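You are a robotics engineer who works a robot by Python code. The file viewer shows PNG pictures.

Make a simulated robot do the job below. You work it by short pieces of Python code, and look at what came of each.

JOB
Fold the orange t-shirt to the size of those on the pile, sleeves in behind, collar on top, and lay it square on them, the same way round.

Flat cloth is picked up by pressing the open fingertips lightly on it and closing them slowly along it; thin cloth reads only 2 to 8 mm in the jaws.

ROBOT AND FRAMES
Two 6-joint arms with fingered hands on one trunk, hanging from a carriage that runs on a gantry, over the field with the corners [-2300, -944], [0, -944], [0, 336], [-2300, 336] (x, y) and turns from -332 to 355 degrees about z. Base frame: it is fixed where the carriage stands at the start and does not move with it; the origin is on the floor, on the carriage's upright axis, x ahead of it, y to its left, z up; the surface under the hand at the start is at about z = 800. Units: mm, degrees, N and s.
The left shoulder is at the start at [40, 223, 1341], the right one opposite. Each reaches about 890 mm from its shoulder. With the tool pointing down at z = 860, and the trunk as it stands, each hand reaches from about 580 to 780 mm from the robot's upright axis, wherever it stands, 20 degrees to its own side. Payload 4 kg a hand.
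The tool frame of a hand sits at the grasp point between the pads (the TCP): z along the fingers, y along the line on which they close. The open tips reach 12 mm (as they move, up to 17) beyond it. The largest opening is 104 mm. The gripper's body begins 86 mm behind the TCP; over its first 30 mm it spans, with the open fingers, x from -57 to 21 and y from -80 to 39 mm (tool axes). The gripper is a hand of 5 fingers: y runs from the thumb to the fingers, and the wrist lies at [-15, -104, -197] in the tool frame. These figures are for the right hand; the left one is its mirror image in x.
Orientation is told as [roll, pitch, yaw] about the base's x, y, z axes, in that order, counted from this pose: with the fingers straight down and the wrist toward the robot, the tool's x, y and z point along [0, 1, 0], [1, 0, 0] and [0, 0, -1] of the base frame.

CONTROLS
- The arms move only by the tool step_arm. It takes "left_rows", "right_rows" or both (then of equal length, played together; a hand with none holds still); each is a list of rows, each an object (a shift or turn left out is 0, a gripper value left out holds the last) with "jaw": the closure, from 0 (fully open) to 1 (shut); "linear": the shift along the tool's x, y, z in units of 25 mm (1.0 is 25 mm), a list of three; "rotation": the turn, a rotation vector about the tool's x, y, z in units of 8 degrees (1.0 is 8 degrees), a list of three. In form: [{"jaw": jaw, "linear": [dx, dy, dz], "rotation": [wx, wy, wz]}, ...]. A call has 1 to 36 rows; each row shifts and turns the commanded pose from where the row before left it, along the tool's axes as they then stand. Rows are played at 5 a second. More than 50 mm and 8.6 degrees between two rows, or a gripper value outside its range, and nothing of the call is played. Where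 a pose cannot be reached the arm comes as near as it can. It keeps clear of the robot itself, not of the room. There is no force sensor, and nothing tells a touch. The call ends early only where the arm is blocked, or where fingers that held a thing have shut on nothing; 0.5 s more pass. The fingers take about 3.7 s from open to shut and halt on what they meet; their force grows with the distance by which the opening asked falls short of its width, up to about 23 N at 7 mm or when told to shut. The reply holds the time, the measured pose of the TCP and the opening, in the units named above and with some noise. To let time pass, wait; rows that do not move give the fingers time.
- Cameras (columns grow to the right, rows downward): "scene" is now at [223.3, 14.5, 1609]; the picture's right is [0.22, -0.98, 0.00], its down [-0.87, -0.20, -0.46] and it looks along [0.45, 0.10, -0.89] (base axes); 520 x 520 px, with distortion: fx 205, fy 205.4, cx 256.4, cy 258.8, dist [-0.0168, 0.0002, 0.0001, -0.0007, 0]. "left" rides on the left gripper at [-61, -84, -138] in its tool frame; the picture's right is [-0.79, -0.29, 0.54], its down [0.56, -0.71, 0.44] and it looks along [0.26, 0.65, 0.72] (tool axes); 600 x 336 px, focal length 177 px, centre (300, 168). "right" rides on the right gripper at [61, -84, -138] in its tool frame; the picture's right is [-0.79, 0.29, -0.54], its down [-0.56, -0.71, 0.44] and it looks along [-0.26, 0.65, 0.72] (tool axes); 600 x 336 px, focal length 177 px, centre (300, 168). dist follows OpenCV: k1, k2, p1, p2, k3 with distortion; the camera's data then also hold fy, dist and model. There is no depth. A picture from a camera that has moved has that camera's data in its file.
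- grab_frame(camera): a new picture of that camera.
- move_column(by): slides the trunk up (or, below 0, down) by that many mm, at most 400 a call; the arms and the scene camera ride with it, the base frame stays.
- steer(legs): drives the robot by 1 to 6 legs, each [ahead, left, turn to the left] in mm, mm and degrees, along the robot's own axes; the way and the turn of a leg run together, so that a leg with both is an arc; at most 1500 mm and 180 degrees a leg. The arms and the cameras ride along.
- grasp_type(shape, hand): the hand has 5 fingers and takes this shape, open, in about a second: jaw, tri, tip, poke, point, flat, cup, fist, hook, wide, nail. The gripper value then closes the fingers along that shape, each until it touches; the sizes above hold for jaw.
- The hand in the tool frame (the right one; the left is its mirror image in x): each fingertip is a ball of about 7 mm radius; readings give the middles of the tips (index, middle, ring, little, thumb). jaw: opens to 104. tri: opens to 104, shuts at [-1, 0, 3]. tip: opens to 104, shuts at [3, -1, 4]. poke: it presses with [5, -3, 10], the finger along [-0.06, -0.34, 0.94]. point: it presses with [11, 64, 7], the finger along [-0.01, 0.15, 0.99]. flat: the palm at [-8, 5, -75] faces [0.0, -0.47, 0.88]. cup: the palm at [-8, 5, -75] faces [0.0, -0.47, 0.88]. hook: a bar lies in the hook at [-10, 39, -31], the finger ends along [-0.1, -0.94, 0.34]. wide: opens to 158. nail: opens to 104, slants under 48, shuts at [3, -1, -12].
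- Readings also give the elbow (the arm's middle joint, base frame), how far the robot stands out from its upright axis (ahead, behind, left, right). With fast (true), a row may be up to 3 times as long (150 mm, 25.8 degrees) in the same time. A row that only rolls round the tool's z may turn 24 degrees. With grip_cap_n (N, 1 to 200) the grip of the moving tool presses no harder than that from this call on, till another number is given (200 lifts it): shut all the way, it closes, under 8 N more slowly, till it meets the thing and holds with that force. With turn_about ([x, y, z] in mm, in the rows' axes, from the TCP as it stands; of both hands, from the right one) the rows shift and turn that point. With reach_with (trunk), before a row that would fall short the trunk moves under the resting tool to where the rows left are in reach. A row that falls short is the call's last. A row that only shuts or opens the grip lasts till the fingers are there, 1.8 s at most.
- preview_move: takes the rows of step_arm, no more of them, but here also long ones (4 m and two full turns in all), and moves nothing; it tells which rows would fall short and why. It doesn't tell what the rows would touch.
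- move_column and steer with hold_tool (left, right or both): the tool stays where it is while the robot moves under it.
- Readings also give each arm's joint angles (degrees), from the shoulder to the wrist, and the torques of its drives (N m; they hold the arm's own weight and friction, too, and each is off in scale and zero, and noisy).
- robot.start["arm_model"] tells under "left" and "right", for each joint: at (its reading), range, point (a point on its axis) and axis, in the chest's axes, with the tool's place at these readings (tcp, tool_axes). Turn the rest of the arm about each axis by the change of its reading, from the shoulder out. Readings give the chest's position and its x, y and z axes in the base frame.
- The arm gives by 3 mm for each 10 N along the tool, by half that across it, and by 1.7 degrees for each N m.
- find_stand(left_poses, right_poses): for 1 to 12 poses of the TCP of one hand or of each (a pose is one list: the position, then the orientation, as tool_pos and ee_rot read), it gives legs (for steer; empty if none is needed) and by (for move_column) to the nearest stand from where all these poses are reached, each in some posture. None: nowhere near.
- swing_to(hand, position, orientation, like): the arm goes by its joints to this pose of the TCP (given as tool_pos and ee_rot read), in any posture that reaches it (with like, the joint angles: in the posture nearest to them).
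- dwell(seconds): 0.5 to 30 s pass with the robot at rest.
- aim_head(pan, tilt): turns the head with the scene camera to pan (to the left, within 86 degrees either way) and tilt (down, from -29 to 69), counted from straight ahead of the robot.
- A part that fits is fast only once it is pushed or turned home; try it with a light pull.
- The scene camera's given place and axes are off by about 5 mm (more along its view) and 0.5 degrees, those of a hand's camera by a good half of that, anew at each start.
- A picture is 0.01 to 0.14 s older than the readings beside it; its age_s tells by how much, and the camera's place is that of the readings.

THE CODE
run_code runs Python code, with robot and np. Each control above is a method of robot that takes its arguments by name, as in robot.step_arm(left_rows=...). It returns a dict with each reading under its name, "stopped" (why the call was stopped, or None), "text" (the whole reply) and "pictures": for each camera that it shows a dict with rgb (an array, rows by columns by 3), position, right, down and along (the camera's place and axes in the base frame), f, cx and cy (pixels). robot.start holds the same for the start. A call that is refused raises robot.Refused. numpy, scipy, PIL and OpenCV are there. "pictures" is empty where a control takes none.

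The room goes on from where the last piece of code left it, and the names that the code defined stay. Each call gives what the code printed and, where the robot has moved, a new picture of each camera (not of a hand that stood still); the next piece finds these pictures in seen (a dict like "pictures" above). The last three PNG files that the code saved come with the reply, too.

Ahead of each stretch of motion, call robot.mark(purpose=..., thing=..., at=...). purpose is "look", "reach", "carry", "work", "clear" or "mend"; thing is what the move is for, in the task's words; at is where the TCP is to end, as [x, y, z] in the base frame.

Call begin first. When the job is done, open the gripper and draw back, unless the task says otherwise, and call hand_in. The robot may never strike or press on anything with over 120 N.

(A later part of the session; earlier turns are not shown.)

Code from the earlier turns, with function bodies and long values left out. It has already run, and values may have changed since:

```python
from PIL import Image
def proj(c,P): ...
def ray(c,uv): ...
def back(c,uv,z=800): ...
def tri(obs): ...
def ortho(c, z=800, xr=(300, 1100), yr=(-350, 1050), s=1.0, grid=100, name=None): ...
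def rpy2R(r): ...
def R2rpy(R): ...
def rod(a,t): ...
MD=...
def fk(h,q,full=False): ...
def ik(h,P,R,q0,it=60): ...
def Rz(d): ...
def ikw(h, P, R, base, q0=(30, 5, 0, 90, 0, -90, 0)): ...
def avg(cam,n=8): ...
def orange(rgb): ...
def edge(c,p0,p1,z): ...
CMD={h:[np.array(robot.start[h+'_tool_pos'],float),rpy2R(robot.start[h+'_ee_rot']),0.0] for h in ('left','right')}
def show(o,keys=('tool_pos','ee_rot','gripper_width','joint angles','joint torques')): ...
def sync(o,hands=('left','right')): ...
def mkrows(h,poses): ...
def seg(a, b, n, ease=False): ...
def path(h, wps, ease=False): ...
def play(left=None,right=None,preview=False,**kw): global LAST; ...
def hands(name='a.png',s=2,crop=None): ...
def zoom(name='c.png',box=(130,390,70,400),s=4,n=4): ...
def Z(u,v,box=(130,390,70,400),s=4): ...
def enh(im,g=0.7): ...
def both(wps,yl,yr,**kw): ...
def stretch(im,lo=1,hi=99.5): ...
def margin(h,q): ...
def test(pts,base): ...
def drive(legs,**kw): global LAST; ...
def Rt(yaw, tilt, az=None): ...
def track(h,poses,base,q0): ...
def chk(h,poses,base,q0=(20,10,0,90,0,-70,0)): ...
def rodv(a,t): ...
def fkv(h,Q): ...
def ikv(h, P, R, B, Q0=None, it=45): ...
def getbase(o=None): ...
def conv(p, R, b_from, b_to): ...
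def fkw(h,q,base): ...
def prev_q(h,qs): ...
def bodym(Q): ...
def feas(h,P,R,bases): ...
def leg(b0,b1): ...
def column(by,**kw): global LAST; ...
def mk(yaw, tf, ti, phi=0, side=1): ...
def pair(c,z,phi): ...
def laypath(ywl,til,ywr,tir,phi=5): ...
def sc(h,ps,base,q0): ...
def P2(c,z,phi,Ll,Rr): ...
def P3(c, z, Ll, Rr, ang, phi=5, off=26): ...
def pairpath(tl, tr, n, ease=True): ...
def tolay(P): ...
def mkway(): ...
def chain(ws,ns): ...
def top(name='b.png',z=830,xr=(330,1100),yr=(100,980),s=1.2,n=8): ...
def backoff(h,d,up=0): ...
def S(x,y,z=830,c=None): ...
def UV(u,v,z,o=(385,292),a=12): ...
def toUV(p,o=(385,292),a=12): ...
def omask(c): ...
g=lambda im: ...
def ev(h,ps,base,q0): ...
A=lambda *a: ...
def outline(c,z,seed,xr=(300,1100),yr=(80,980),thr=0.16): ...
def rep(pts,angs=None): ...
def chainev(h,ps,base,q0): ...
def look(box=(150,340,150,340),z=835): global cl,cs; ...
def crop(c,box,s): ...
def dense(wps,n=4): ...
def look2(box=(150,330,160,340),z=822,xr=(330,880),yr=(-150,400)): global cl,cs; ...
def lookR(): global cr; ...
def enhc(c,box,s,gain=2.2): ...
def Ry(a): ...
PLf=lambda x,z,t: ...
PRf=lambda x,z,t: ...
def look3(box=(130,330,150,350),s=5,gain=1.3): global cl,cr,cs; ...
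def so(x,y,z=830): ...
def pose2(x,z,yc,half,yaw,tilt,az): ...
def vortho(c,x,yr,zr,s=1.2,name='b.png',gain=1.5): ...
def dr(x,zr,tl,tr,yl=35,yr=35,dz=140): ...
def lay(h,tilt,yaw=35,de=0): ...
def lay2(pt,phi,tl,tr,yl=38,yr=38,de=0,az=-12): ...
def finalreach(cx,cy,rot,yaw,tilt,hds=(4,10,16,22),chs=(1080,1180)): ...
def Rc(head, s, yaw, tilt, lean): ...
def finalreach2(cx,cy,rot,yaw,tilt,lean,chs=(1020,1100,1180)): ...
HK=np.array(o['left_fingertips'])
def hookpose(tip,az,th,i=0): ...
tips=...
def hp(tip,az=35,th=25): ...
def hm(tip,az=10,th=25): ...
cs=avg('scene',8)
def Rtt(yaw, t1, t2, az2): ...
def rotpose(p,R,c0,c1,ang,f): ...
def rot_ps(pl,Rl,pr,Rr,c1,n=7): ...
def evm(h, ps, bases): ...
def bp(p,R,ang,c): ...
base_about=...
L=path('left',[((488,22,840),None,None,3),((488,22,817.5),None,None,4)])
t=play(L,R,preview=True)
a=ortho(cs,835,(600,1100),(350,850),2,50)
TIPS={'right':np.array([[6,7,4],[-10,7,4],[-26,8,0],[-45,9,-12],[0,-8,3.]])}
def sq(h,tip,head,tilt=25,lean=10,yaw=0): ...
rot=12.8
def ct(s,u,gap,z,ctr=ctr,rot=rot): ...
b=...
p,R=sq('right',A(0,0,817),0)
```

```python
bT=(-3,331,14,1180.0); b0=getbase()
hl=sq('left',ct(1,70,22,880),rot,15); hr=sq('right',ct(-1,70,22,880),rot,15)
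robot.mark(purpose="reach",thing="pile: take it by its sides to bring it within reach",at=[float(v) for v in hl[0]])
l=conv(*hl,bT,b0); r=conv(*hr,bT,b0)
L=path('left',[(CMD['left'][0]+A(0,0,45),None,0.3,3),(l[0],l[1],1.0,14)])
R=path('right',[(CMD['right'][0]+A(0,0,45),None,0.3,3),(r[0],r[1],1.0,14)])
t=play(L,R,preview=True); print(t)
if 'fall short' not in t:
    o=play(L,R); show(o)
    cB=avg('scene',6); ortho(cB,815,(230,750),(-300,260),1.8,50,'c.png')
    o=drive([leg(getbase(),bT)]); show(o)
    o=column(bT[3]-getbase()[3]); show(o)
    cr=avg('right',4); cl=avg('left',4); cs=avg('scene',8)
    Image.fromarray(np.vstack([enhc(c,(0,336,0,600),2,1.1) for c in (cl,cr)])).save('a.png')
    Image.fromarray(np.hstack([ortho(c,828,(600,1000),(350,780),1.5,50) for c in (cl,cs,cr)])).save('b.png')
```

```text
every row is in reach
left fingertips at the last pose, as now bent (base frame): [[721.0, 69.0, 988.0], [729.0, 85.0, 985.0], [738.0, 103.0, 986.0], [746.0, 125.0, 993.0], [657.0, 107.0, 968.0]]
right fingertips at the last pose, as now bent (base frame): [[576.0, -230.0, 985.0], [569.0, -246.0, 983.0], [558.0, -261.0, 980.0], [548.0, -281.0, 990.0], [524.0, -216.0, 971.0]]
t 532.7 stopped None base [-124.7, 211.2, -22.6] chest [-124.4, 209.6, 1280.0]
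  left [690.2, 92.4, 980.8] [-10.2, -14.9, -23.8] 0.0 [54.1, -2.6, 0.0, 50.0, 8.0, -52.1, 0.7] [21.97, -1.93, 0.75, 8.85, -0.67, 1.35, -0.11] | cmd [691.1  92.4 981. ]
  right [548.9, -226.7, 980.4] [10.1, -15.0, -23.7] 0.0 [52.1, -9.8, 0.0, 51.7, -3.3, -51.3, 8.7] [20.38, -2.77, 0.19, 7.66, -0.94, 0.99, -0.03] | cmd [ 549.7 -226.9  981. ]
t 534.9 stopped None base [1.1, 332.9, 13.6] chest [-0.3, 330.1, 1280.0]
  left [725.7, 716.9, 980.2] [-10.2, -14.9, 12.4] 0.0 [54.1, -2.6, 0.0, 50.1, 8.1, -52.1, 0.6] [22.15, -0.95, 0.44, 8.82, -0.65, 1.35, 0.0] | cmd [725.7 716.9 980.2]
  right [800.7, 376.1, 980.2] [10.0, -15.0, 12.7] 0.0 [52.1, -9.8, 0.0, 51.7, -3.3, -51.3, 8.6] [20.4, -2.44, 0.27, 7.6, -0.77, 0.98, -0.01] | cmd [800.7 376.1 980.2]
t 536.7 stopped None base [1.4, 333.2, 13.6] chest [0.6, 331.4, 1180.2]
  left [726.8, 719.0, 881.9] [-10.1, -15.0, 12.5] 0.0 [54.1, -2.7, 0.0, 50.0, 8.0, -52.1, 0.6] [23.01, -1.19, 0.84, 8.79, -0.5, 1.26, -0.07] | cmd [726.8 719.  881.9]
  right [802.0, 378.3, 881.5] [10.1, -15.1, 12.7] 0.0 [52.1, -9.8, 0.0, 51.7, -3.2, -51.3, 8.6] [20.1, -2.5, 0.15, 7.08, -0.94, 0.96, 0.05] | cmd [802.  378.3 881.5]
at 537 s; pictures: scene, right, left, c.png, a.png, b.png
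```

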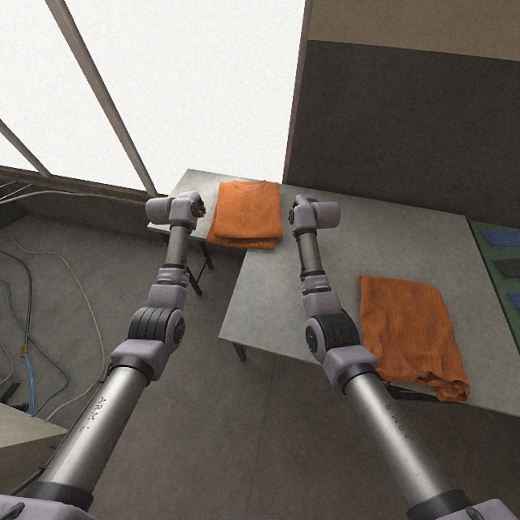

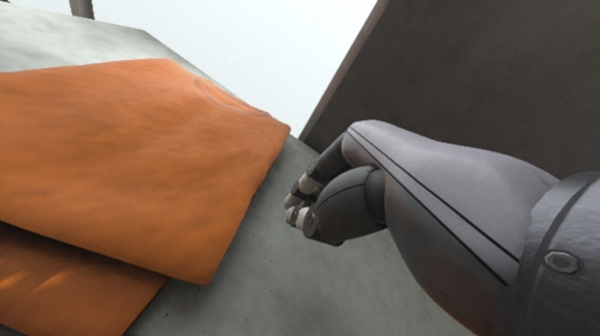

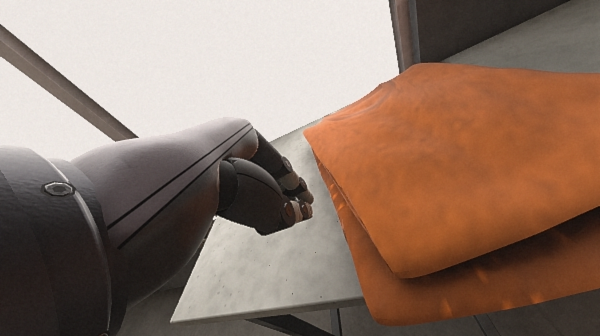

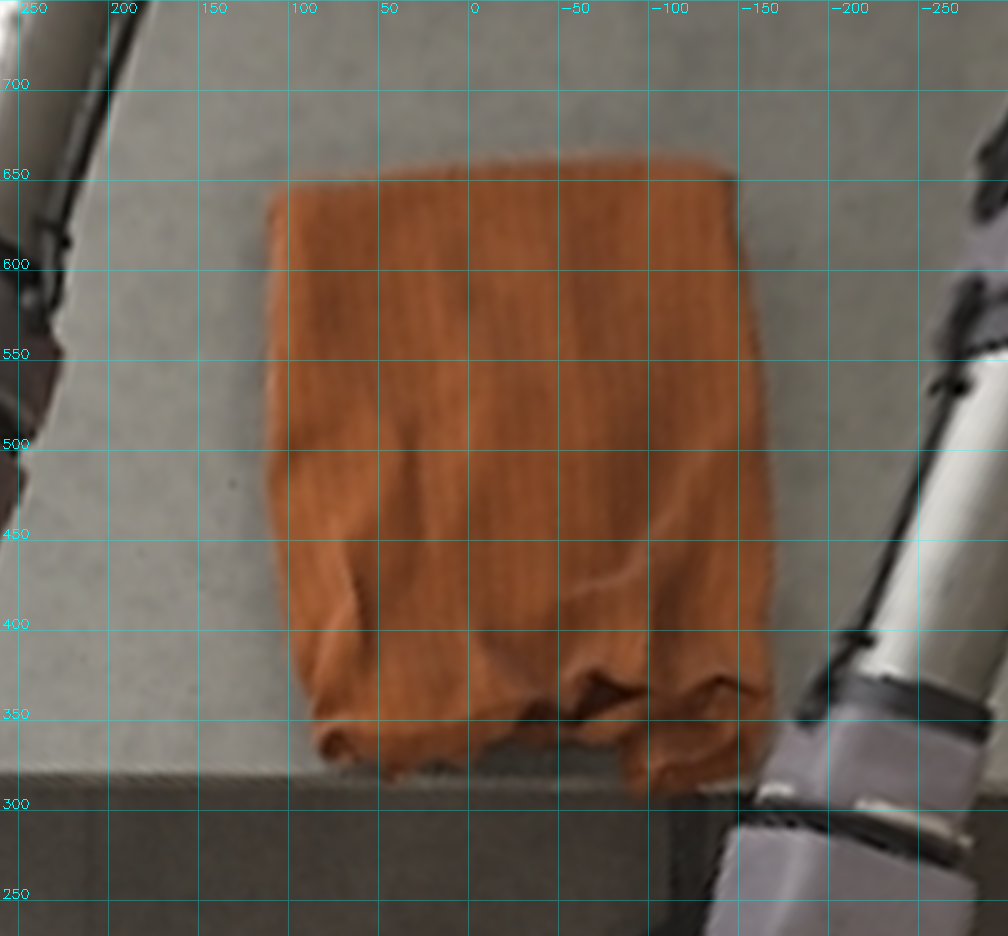

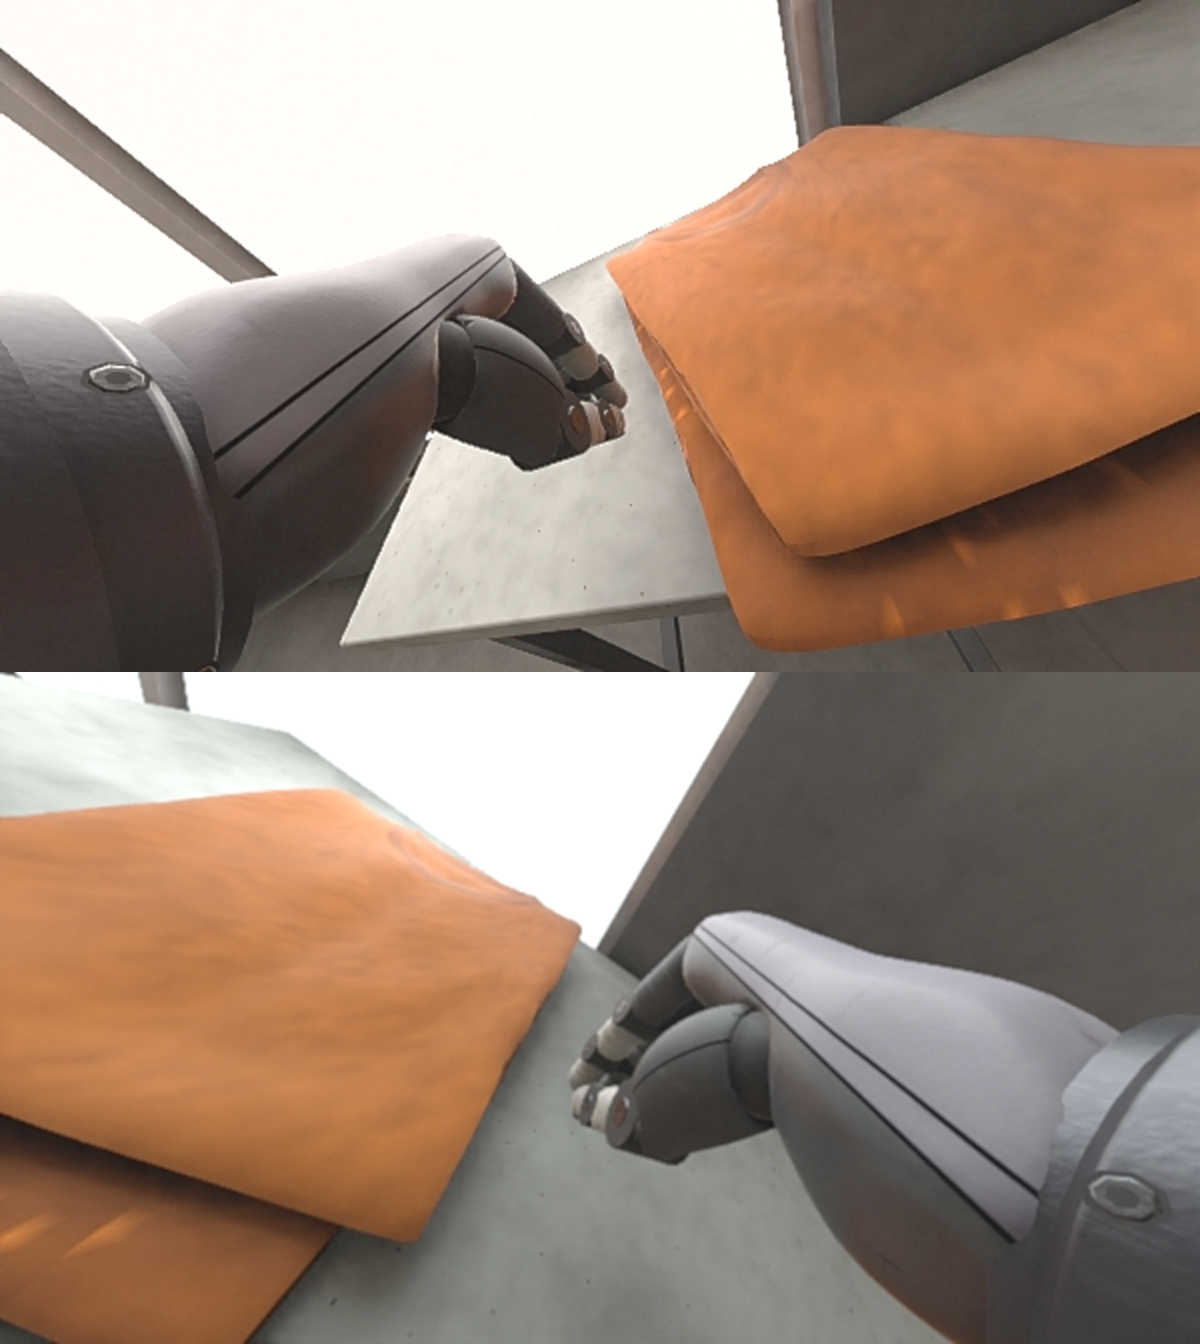

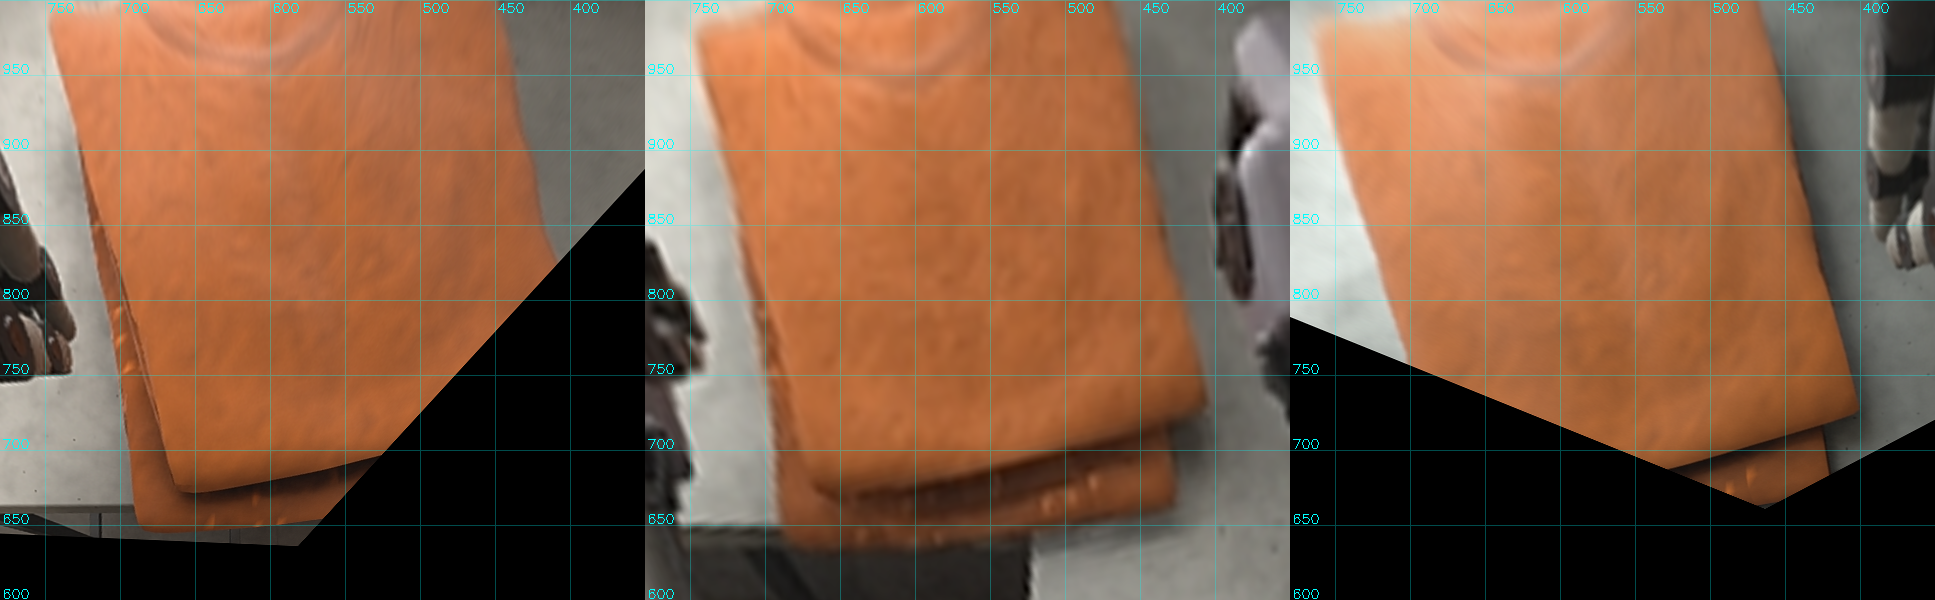

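```python
def sqp(half,z,ctr,rot,u=70,tilt=15):
    return tuple(sq(h,A(ctr[0],ctr[1],0)+Rz(rot)@A(u,s*half,z),rot,tilt) for h,s in (('left',1),('right',-1)))
c0=(698,536); r0=12.8
robot.mark(purpose="reach",thing="pile: close in on the top shirt's sides",at=[766,552,829])
L,R=chain([sqp(164,845,c0,r0),sqp(160,829,c0,r0),sqp(139,829,c0,r0)],[3,2,6])
t=play(L,R,preview=True); print(t)
if 'fall short' not in t:
    o=play(L,R); show(o)
    for h in ('left','right'): print(h,np.round(tips(o,h),1).tolist(),np.round(np.array(o[h+'_tool_pos'])-CMD[h][0],1))
    cr=avg('right',4); cl=avg('left',4); cs=avg('scene',8)
    Image.fromarray(np.vstack([enhc(c,(0,336,0,600),2,1.1) for c in (cl,cr)])).save('a.png')
```

```text
every row is in reach
left fingertips at the last pose, as now bent (base frame): [[732.0, 686.0, 827.0], [727.0, 701.0, 824.0], [725.0, 717.0, 824.0], [719.0, 736.0, 834.0], [721.0, 690.0, 824.0]]
right fingertips at the last pose, as now bent (base frame): [[794.0, 414.0, 827.0], [796.0, 398.0, 824.0], [800.0, 383.0, 825.0], [804.0, 363.0, 834.0], [786.0, 405.0, 825.0]]
t 539.4 stopped None base [1.4, 333.2, 13.6] chest [0.4, 331.6, 1180.2]
  left [725.3, 695.2, 830.0] [-9.8, -15.0, 13.1] 0.0 [51.0, -5.1, 0.0, 46.0, 4.4, -44.8, 2.4] [20.95, -7.64, 0.83, 7.49, 0.49, 0.8, 0.19] | cmd [726.7 691.8 830. ]
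  right [791.4, 405.7, 829.0] [9.9, -15.0, 12.6] 0.0 [50.7, -12.2, 0.0, 43.7, -7.7, -42.1, 11.9] [20.63, -7.18, 0.14, 6.93, -0.15, 1.09, 0.22] | cmd [791.2 407.9 830. ]
left [[731.9, 690.6, 828.2], [727.4, 705.6, 825.8], [724.8, 721.3, 825.6], [717.7, 740.2, 835.3], [721.2, 695.4, 826.9]] [-1.4  3.4  0. ]
right [[794.7, 412.8, 827.4], [797.4, 397.9, 824.6], [802.0, 382.4, 826.2], [804.4, 362.8, 834.0], [786.5, 403.7, 826.1]] [ 0.2 -2.2 -1. ]
at 539 s; pictures: scene, right, left, a.png
```

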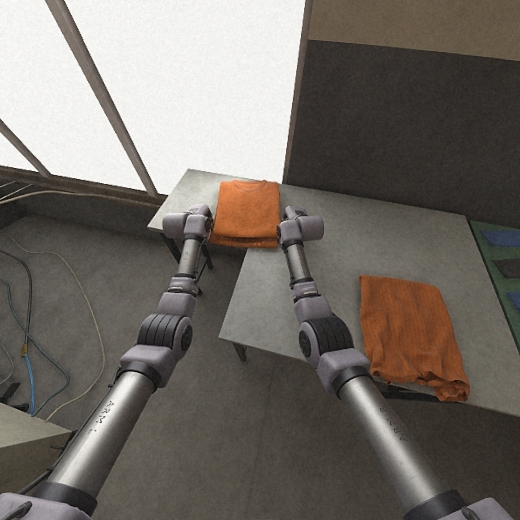

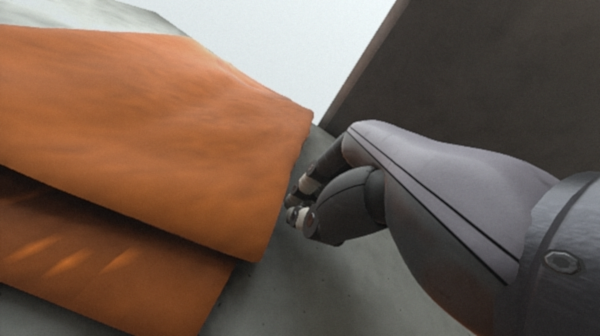

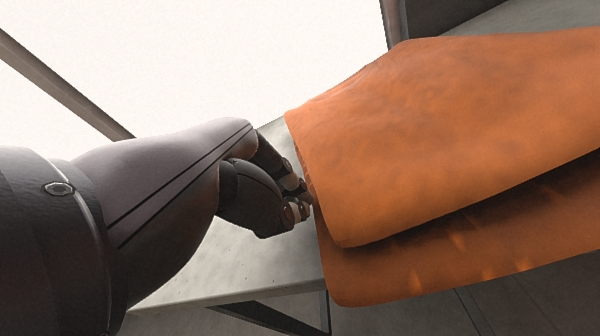

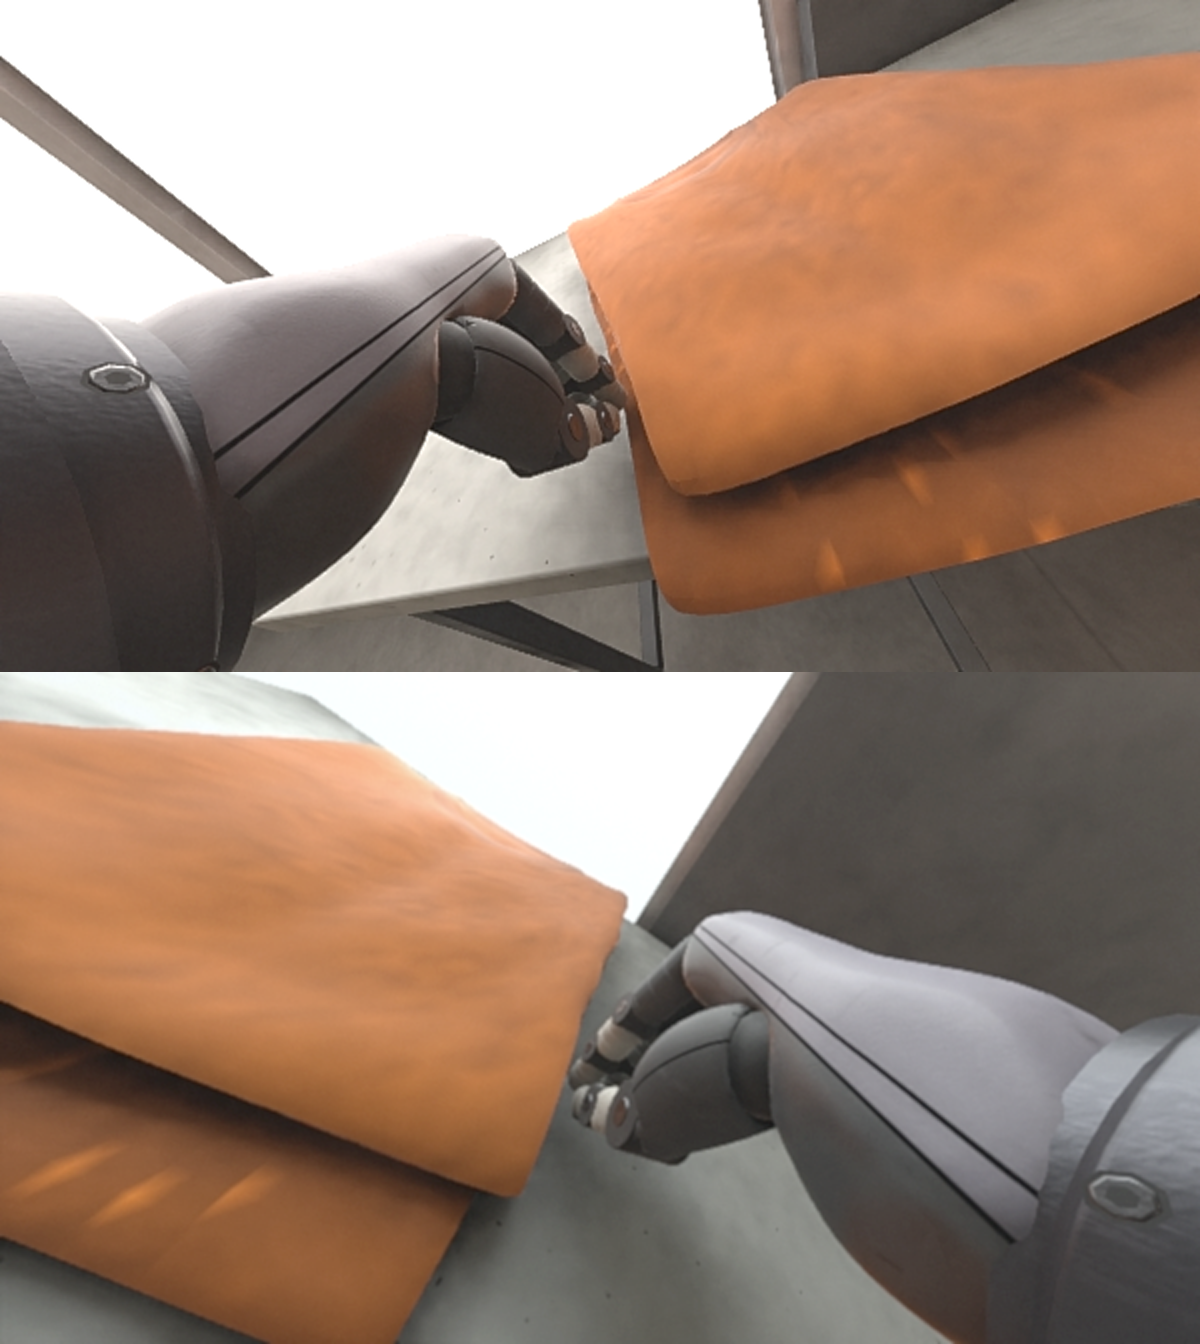

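```python
robot.mark(purpose="mend",thing="pile: square the top shirt on the lower one",at=[729,566,829])
c1=(660,555); r1=8.5
L,R=chain([sqp(139,829,c1,r1)],[8])
t=play(L,R,preview=True); print(t)
if 'fall short' not in t:
    o=play(L,R); show(o)
    for h in ('left','right'): print(h,np.round(tips(o,h),1).tolist(),np.round(np.array(o[h+'_tool_pos'])-CMD[h][0],1))
    cr=avg('right',4); cl=avg('left',4); cs=avg('scene',8)
    Image.fromarray(np.vstack([enhc(c,(0,336,0,600),2,1.1) for c in (cl,cr)])).save('a.png')
    Image.fromarray(np.hstack([ortho(c,828,(600,1080),(350,780),1.4,50) for c in (cl,cs,cr)])).save('b.png')
```

```text
every row is in reach
left fingertips at the last pose, as now bent (base frame): [[705.0, 702.0, 827.0], [702.0, 718.0, 824.0], [701.0, 734.0, 825.0], [696.0, 753.0, 834.0], [695.0, 708.0, 826.0]]
right fingertips at the last pose, as now bent (base frame): [[746.0, 426.0, 827.0], [748.0, 410.0, 824.0], [751.0, 394.0, 825.0], [752.0, 374.0, 834.0], [737.0, 417.0, 825.0]]
t 541.5 stopped None base [1.4, 333.2, 13.6] chest [0.5, 331.2, 1180.2]
  left [699.8, 708.7, 828.8] [-9.8, -15.1, 8.6] 1.0 [46.4, -2.1, 0.0, 56.0, 12.5, -51.1, -5.3] [20.83, -1.53, 0.5, 8.29, -0.25, 1.01, -0.06] | cmd [700.3 708.2 830. ]
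  right [742.6, 418.6, 828.9] [10.1, -14.8, 8.3] 0.0 [40.4, -17.7, 0.0, 60.0, -18.0, -49.0, 17.6] [17.69, -6.56, 0.19, 6.28, -0.47, 0.69, 0.03] | cmd [743.3 420.2 830. ]
left [[706.8, 703.8, 826.5], [703.4, 719.0, 824.2], [701.3, 734.7, 824.4], [695.8, 754.1, 834.1], [692.7, 710.4, 826.4]] [-0.5  0.5 -1.2]
right [[747.6, 425.5, 828.0], [748.0, 410.4, 824.5], [751.4, 394.6, 826.0], [752.4, 374.8, 833.7], [738.5, 417.1, 825.1]] [-0.7 -1.6 -1.1]
at 541 s; pictures: scene, right, left, a.png, b.png
```

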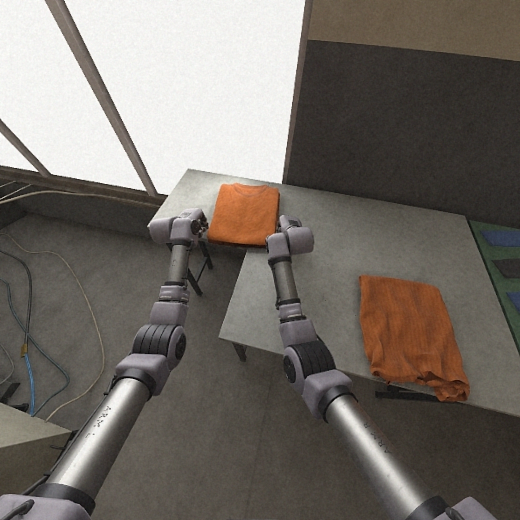

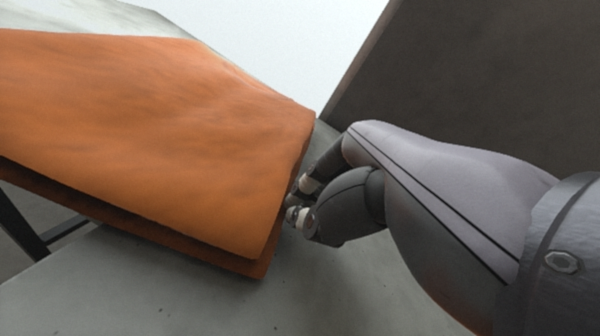

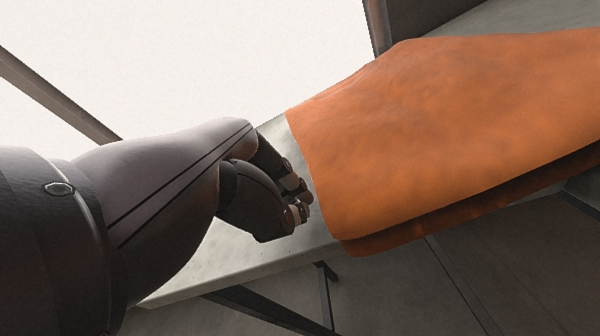

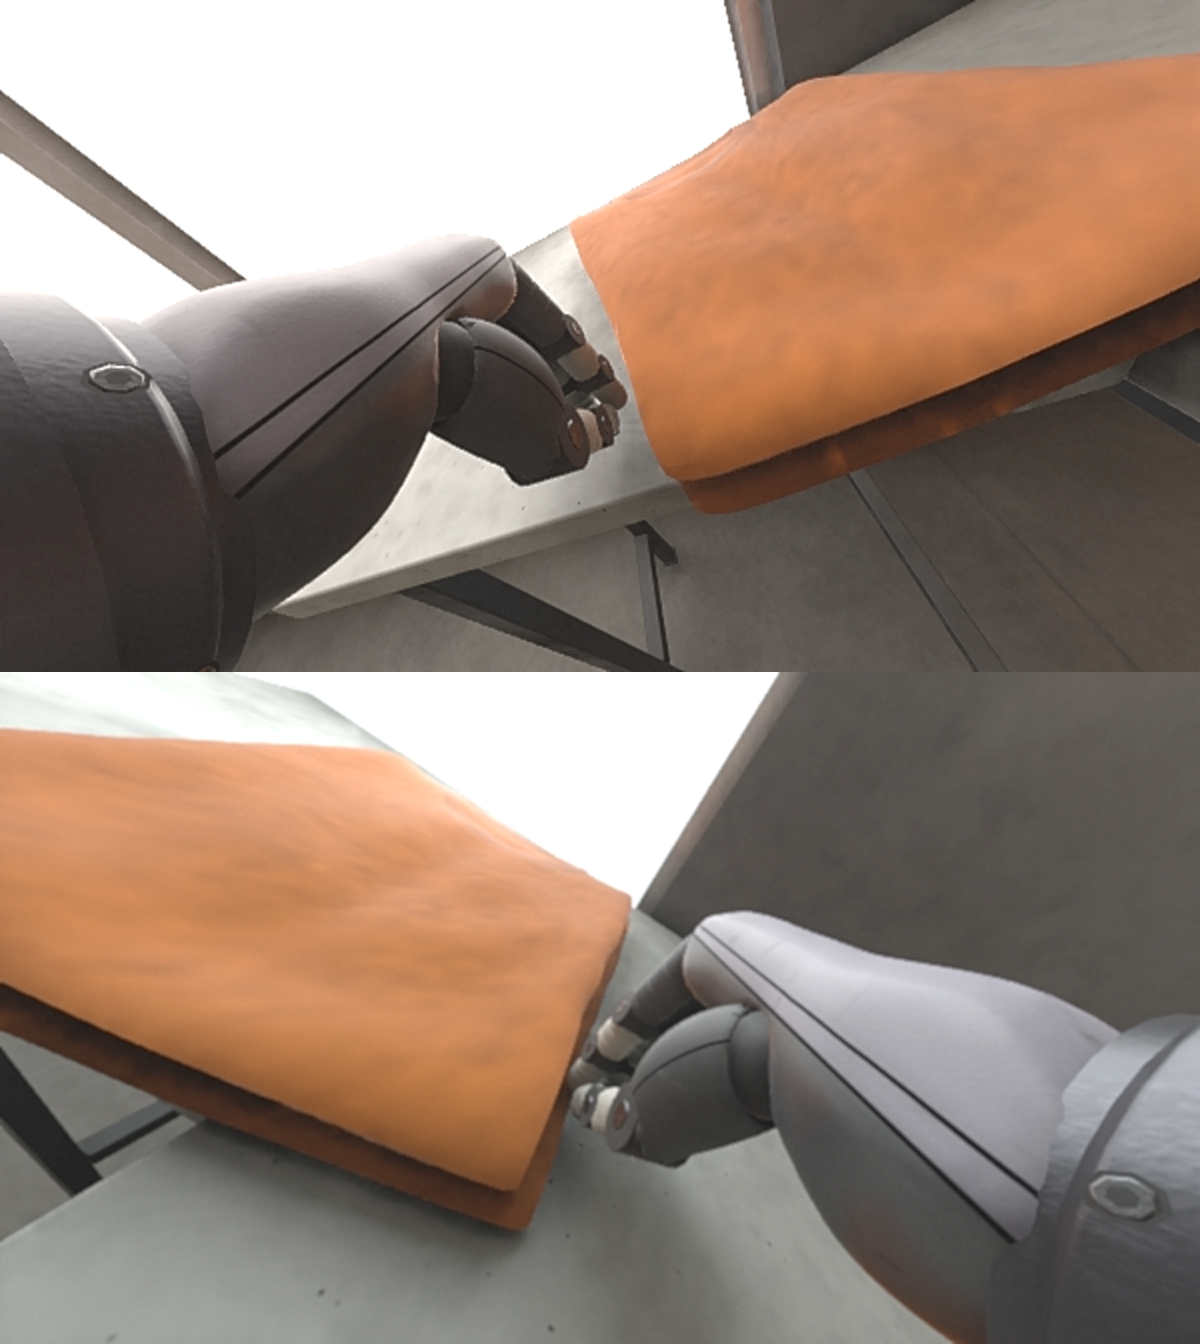

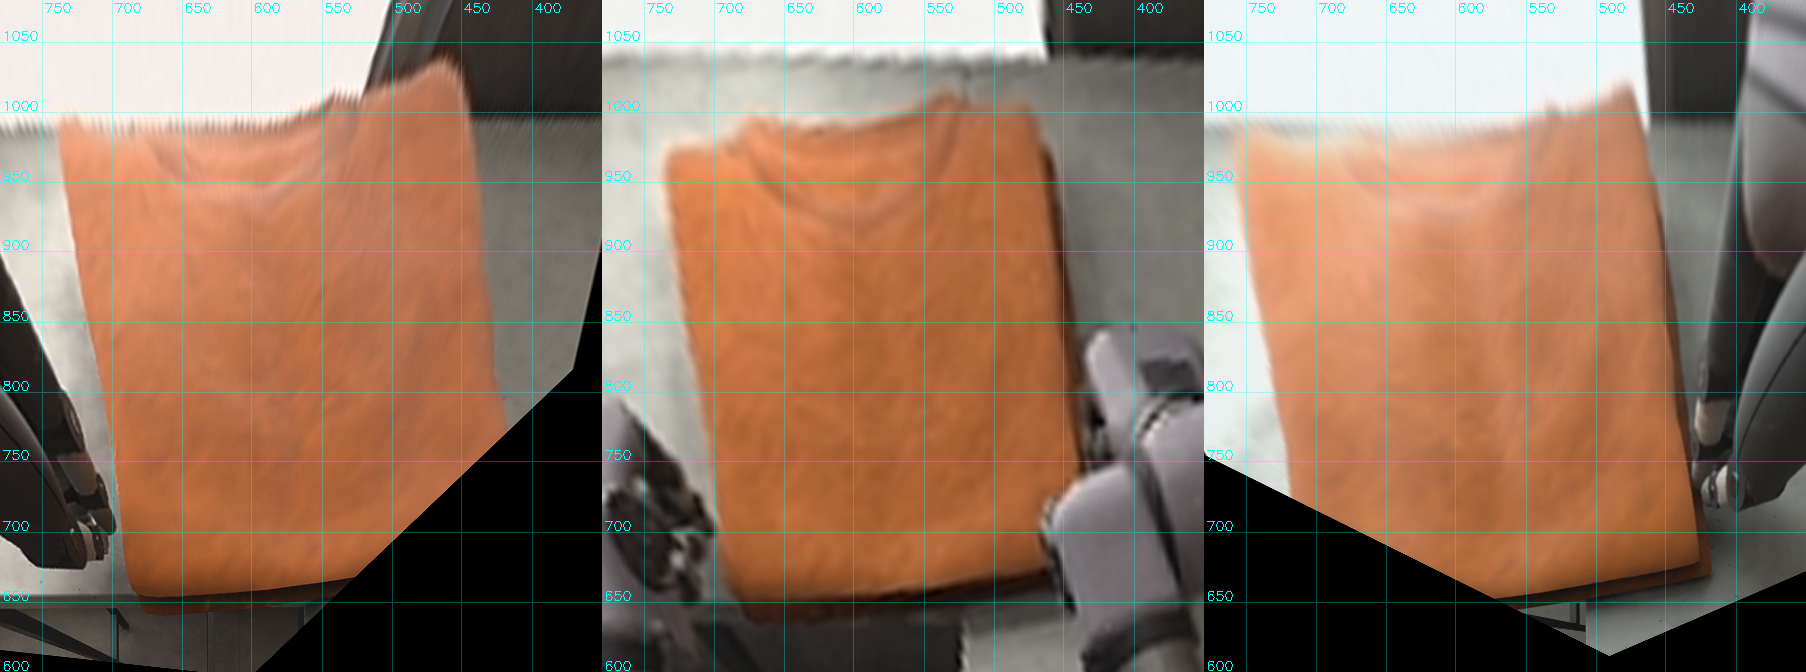

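```python
robot.mark(purpose="reach",thing="pile: take both shirts by their sides",at=[745,563,818])
c2=(659,551); r2=8.0
L,R=chain([sqp(157,829,c2,r2,u=78),sqp(157,817.5,c2,r2,u=88),sqp(137,817.5,c2,r2,u=88)],[3,2,6])
t=play(L,R,preview=True); print(t)
if 'fall short' not in t:
    o=play(L,R); show(o)
    for h in ('left','right'): print(h,np.round(tips(o,h),1).tolist(),np.round(np.array(o[h+'_tool_pos'])-CMD[h][0],1))
    cr=avg('right',4); cl=avg('left',4); cs=avg('scene',8)
    Image.fromarray(np.vstack([enhc(c,(0,336,0,600),2,1.1) for c in (cl,cr)])).save('a.png')
```

```text
every row is in reach
left fingertips at the last pose, as now bent (base frame): [[724.0, 698.0, 815.0], [722.0, 714.0, 813.0], [719.0, 730.0, 813.0], [715.0, 749.0, 822.0], [712.0, 705.0, 815.0]]
right fingertips at the last pose, as now bent (base frame): [[762.0, 426.0, 816.0], [763.0, 410.0, 813.0], [766.0, 394.0, 814.0], [767.0, 374.0, 823.0], [753.0, 417.0, 814.0]]
t 543.9 stopped None base [1.4, 333.2, 13.6] chest [0.2, 331.3, 1180.1]
  left [716.9, 710.9, 817.3] [-9.4, -15.1, 8.2] 0.0 [51.0, -2.2, 0.0, 45.3, 13.5, -45.2, -7.3] [21.55, -13.18, 0.57, 8.65, 1.99, 0.63, 0.44] | cmd [718.7 704.4 818.5]
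  right [758.8, 412.9, 817.4] [9.6, -14.8, 7.7] 0.0 [43.1, -16.1, 0.0, 53.1, -18.3, -45.0, 20.0] [19.69, -15.48, 0.19, 6.33, 1.51, 1.78, 0.54] | cmd [758.7 420.  818.5]
left [[721.6, 704.7, 815.3], [721.6, 721.2, 811.8], [718.6, 737.0, 813.1], [713.1, 756.3, 822.9], [711.6, 712.9, 814.2]] [-1.8  6.5 -1.2]
right [[759.0, 418.8, 815.2], [763.6, 404.8, 812.6], [767.3, 388.7, 814.7], [768.0, 369.0, 822.6], [752.2, 410.4, 813.0]] [ 0.1 -7.1 -1.1]
at 544 s; pictures: scene, right, left, a.png
```

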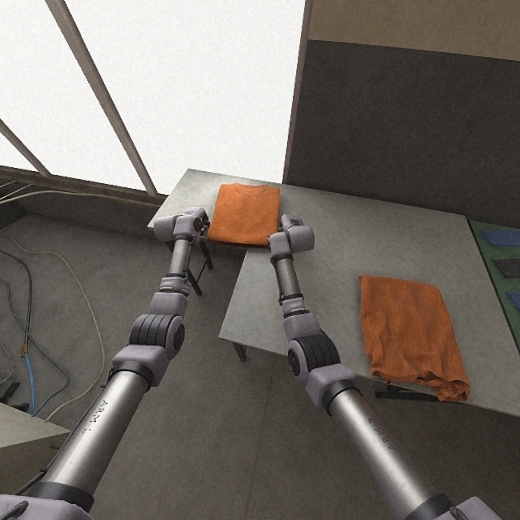

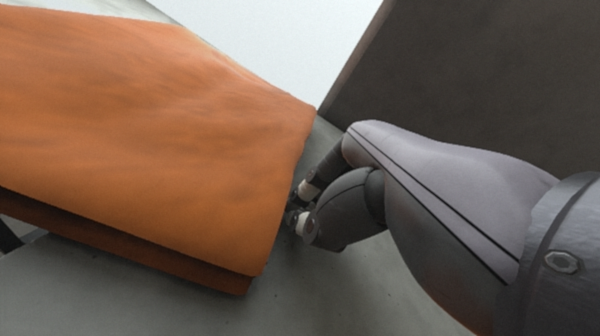

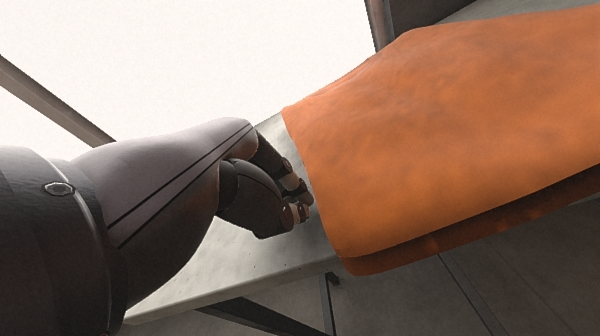

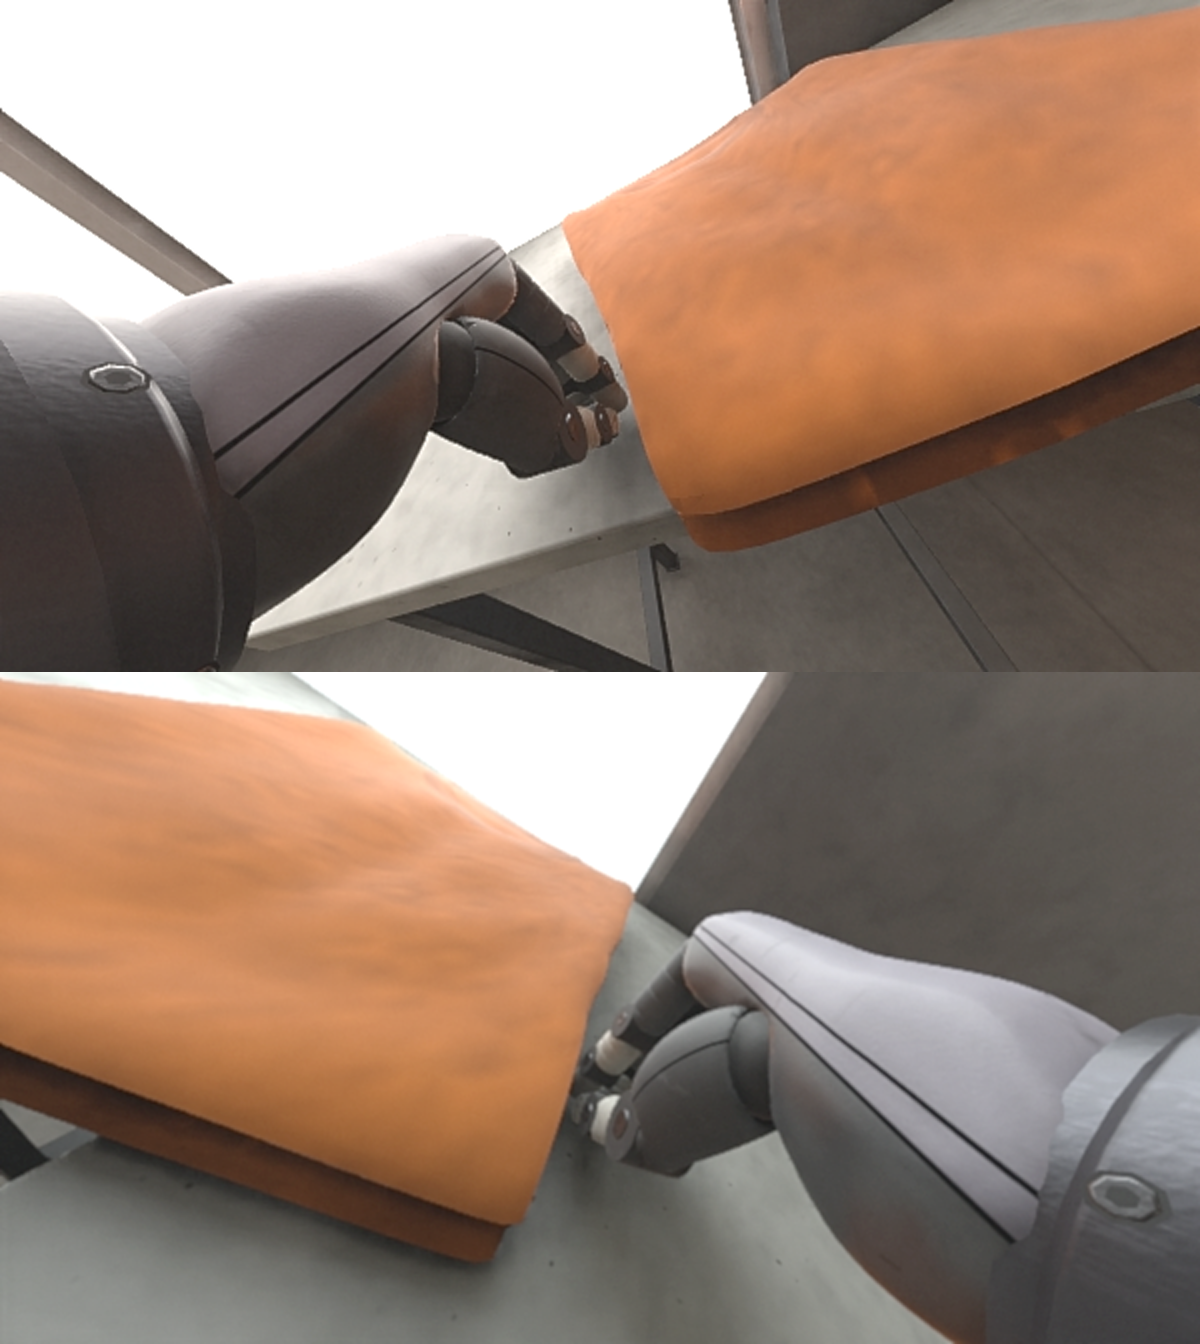

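```python
tl=(-20,-10,0,15,30,45,60,75,90)
for D in (400,460,520):
  for cz in (1150,1230,1310,1390):
    b=(0,0,0,cz); s=''
    for (x,z) in ((0,1200),(20,1140),(120,1045),(220,950),(310,865),(370,865)):
        ps=[(A(D+x,95,z),Rc(0,1,10,t,15)) for t in tl]
        m,Q=evm('left',ps,[b]); ok=[t for t,mm in zip(tl,m[0]) if mm>1.5]
        s+=f' | {x}:'+(f'{min(ok)}..{max(ok)}' if ok else '--')
    print(D,cz,s)
```

```text
400 1150  | 0:-- | 20:-- | 120:-- | 220:-20..90 | 310:-20..90 | 370:0..75
400 1230  | 0:-- | 20:-- | 120:90..90 | 220:-20..90 | 310:-20..75 | 370:0..60
400 1310  | 0:-- | 20:90..90 | 120:90..90 | 220:-20..90 | 310:-10..60 | 370:15..45
400 1390  | 0:90..90 | 20:90..90 | 120:75..90 | 220:-20..75 | 310:15..45 | 370:--
460 1150  | 0:-- | 20:-- | 120:-- | 220:-20..90 | 310:0..75 | 370:15..60
460 1230  | 0:-- | 20:-- | 120:90..90 | 220:-20..90 | 310:0..60 | 370:45..45
460 1310  | 0:-- | 20:90..90 | 120:-20..90 | 220:-20..90 | 310:15..45 | 370:--
460 1390  | 0:90..90 | 20:90..90 | 120:-20..90 | 220:-20..75 | 310:-- | 370:--
520 1150  | 0:-- | 20:-- | 120:-10..0 | 220:-10..90 | 310:15..60 | 370:--
520 1230  | 0:-- | 20:-- | 120:-20..90 | 220:-10..90 | 310:45..45 | 370:--
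520 1310  | 0:-- | 20:90..90 | 120:-20..90 | 220:-10..75 | 310:-- | 370:--
520 1390  | 0:90..90 | 20:90..90 | 120:-20..90 | 220:0..60 | 310:-- | 370:--
at 544 s; pictures: none, as the robot has not moved
```

```python
for lean,yw in ((28,0),(28,10),(40,0)):
 print('lean',lean,'yaw',yw)
 for D in (400,460):
  for cz in (1150,1230,1310,1390):
    b=(0,0,0,cz); s=''
    for (x,z) in ((0,1200),(20,1140),(120,1045),(220,950),(310,870),(370,870)):
        ps=[(A(D+x,95,z),Rc(0,1,yw,t,lean)) for t in tl]
        m,Q=evm('left',ps,[b]); ok=[t for t,mm in zip(tl,m[0]) if mm>1.5]
        s+=f' | {x}:'+(','.join(str(k) for k in ok) if ok else '--')
    print(D,cz,s)
m,Q=evm('left',[(A(420,95,1140),Rc(0,1,0,t,28)) for t in tl],[(0,0,0,1310)]); print(np.round(m)); print(np.round(Q[0])); print(MD['left']['rng'])
```

```text
lean 28 yaw 0
400 1150  | 0:-- | 20:-- | 120:90 | 220:-20,-10,0,75,90 | 310:-20,-10,0,15,30,45,60,75,90 | 370:0,15,30,45,60,75
400 1230  | 0:-- | 20:-- | 120:90 | 220:-20,-10,0,75,90 | 310:-20,-10,0,15,30,45,60,75 | 370:0,15,30,45,60
400 1310  | 0:-- | 20:90 | 120:75,90 | 220:-20,-10,60,75,90 | 310:-10,0,15,30,45,60 | 370:15,30
400 1390  | 0:90 | 20:75,90 | 120:60,75,90 | 220:-20,-10,0,45,60,75 | 310:15,30 | 370:--
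460 1150  | 0:-- | 20:-- | 120:90 | 220:-20,-10,0,15,75,90 | 310:0,15,30,45,60,75 | 370:15,30,45,60
460 1230  | 0:-- | 20:-- | 120:90 | 220:-20,-10,0,15,60,75,90 | 310:0,15,30,45,60 | 370:--
460 1310  | 0:-- | 20:90 | 120:-20,-10,75,90 | 220:-20,-10,0,15,45,60,75 | 310:15,30 | 370:--
460 1390  | 0:90 | 20:75,90 | 120:-20,60,75,90 | 220:-20,-10,0,15,30,45,60 | 310:-- | 370:--
lean 28 yaw 10
400 1150  | 0:-- | 20:-- | 120:90 | 220:-20,-10,0,15,75,90 | 310:-20,-10,0,15,30,45,60,75,90 | 370:0,15,30,45,60,75
400 1230  | 0:-- | 20:-- | 120:75,90 | 220:-20,-10,0,60,75,90 | 310:-20,-10,0,15,30,45,60,75 | 370:0,15,30,45,60
400 1310  | 0:-- | 20:90 | 120:75,90 | 220:-20,-10,0,15,45,60,75,90 | 310:-10,0,15,30,45,60 | 370:30
400 1390  | 0:90 | 20:75,90 | 120:60,75,90 | 220:-20,-10,0,15,30,45,60,75 | 310:15,30 | 370:--
460 1150  | 0:-- | 20:-- | 120:15,90 | 220:-20,-10,0,15,30,45,60,75,90 | 310:0,15,30,45,60,75 | 370:30,45
460 1230  | 0:-- | 20:90 | 120:-10,0,75,90 | 220:-20,-10,0,15,30,45,60,75,90 | 310:0,15,30,45,60 | 370:--
460 1310  | 0:90 | 20:90 | 120:-20,-10,60,75,90 | 220:-20,-10,0,15,30,45,60,75 | 310:30 | 370:--
460 1390  | 0:75,90 | 20:75,90 | 120:-20,-10,45,60,75,90 | 220:-20,-10,0,15,30,45,60 | 310:-- | 370:--
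lean 40 yaw 0
400 1150  | 0:-- | 20:-- | 120:75,90 | 220:-20,-10,0,15,30,45,60,75,90 | 310:-20,-10,0,15,30,45,60,75,90 | 370:-10,0,15,30,45,60,75
400 1230  | 0:-- | 20:-- | 120:60,75,90 | 220:-20,-10,0,15,30,45,60,75,90 | 310:-20,-10,0,15,30,45,60,75 | 370:0,15,30,45
400 1310  | 0:-- | 20:90 | 120:-20,-10,45,60,75,90 | 220:-20,-10,0,15,30,45,60,75,90 | 310:-10,0,15,30,45 | 370:--
400 1390  | 0:90 | 20:60,75,90 | 120:-20,30,45,60,75,90 | 220:-20,-10,0,15,30,45,60,75 | 310:-- | 370:--
460 1150  | 0:-- | 20:-- | 120:0,15,30,75,90 | 220:-20,-10,0,15,30,45,60,75,90 | 310:-10,0,15,30,45,60,75 | 370:30,45
460 1230  | 0:-- | 20:90 | 120:-10,0,15,60,75,90 | 220:-20,-10,0,15,30,45,60,75,90 | 310:0,15,30,45 | 370:--
460 1310  | 0:90 | 20:75,90 | 120:-20,-10,0,15,45,60,75,90 | 220:-20,-10,0,15,30,45,60,75 | 310:-- | 370:--
460 1390  | 0:75,90 | 20:60,75,90 | 120:-20,-10,0,15,30,45,60,75,90 | 220:-20,-10,0,15,30,45,60 | 310:-- | 370:--
[[-203. -159. -141. -123. -131. -144. -119.  -41.    8.]]
[[  41.  -23.    0.  135.   -2. -115.   24.]
 [  36.  -23.    0.  136.  -15. -115.    8.]
 [  31.  -23.    0.  141.  -19. -115.   -2.]
 [  22.  -23.    0.  144.  -15. -115.  -11.]
 [   8.  -23.    0.  144.   -2.  -99.  -18.]
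 [ -10.  -23.    0.  144.   19.  -79.  -27.]
 [ -22.  -23.    0.  144.   42.  -58.  -42.]
 [ -25.  -20.    0.  144.   70.  -39.  -62.]
 [ -21.    8.    0.  136.  138.  -23. -119.]]
[[ -66.  170.]
 [ -23.  147.]
 [   0.    0.]
 [   2.  144.]
 [-164.  164.]
 [-115.  115.]
 [-172.  172.]]
at 544 s; pictures: none, as the robot has not moved
```

```python
robot.mark(purpose="carry",thing="pile: slide it onto the main table, within reach of both hands",at=[468,340,818])
L,R=chain([sqp(140,818.5,c2,r2,u=88)],[2]); o=play(L,R); show(o)
b0=getbase(); b1=base_about(b0,(837,576),(560,340),-8); print(b1)
o=drive([leg(b0,b1)]); show(o)
for h in ('left','right'): print(h,np.round(tips(o,h),1).tolist())
cr=avg('right',4); cl=avg('left',4); cs=avg('scene',8)
Image.fromarray(np.vstack([enhc(c,(0,336,0,600),2,1.1) for c in (cl,cr)])).save('a.png')
ortho(cs,828,(280,800),(-220,600),1.5,50,'b.png');
```

```text
t 544.6 stopped None base [1.4, 333.2, 13.6] chest [-0.0, 331.2, 1180.1]
  left [716.5, 710.9, 817.4] [-9.5, -15.1, 8.2] 0.0 [51.1, -2.1, 0.0, 45.3, 13.7, -45.3, -7.4] [22.47, -7.56, 0.76, 8.35, 1.05, 0.85, 0.14] | cmd [718.3 707.4 819.5]
  right [758.7, 412.8, 818.0] [9.7, -14.7, 7.7] 0.0 [43.2, -16.0, 0.0, 53.2, -18.1, -45.2, 19.9] [20.02, -11.2, 0.24, 7.43, 0.51, 1.49, 0.33] | cmd [759.1 417.  819.5]
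(np.float64(-302.92394865171843), np.float64(214.07026227563833), 5.602698114081093, 1180.1)
t 556.3 stopped None base [-298.1, 218.4, 5.3] chest [-298.0, 217.6, 1180.1]
  left [465.2, 491.0, 817.8] [-9.5, -15.1, 0.0] 0.0 [51.0, -2.1, 0.0, 45.5, 13.7, -45.5, -7.4] [22.46, -7.56, 0.5, 9.07, 1.02, 0.85, 0.22] | cmd [465.2 491.  817.8]
  right [464.7, 190.1, 817.9] [9.8, -14.8, -0.5] 0.0 [43.2, -16.0, 0.0, 53.2, -18.0, -45.1, 19.8] [19.76, -10.57, 0.13, 6.8, 0.42, 1.52, 0.35] | cmd [464.7 190.1 817.9]
left [[468.2, 484.3, 817.0], [471.4, 500.5, 812.3], [470.6, 516.5, 813.6], [467.9, 536.5, 823.4], [460.2, 493.0, 814.4]]
right [[465.7, 195.9, 815.7], [468.3, 181.4, 813.1], [469.7, 165.0, 815.1], [467.6, 145.3, 823.0], [456.9, 188.5, 815.6]]
at 556 s; pictures: scene, right, left, a.png, b.png
```

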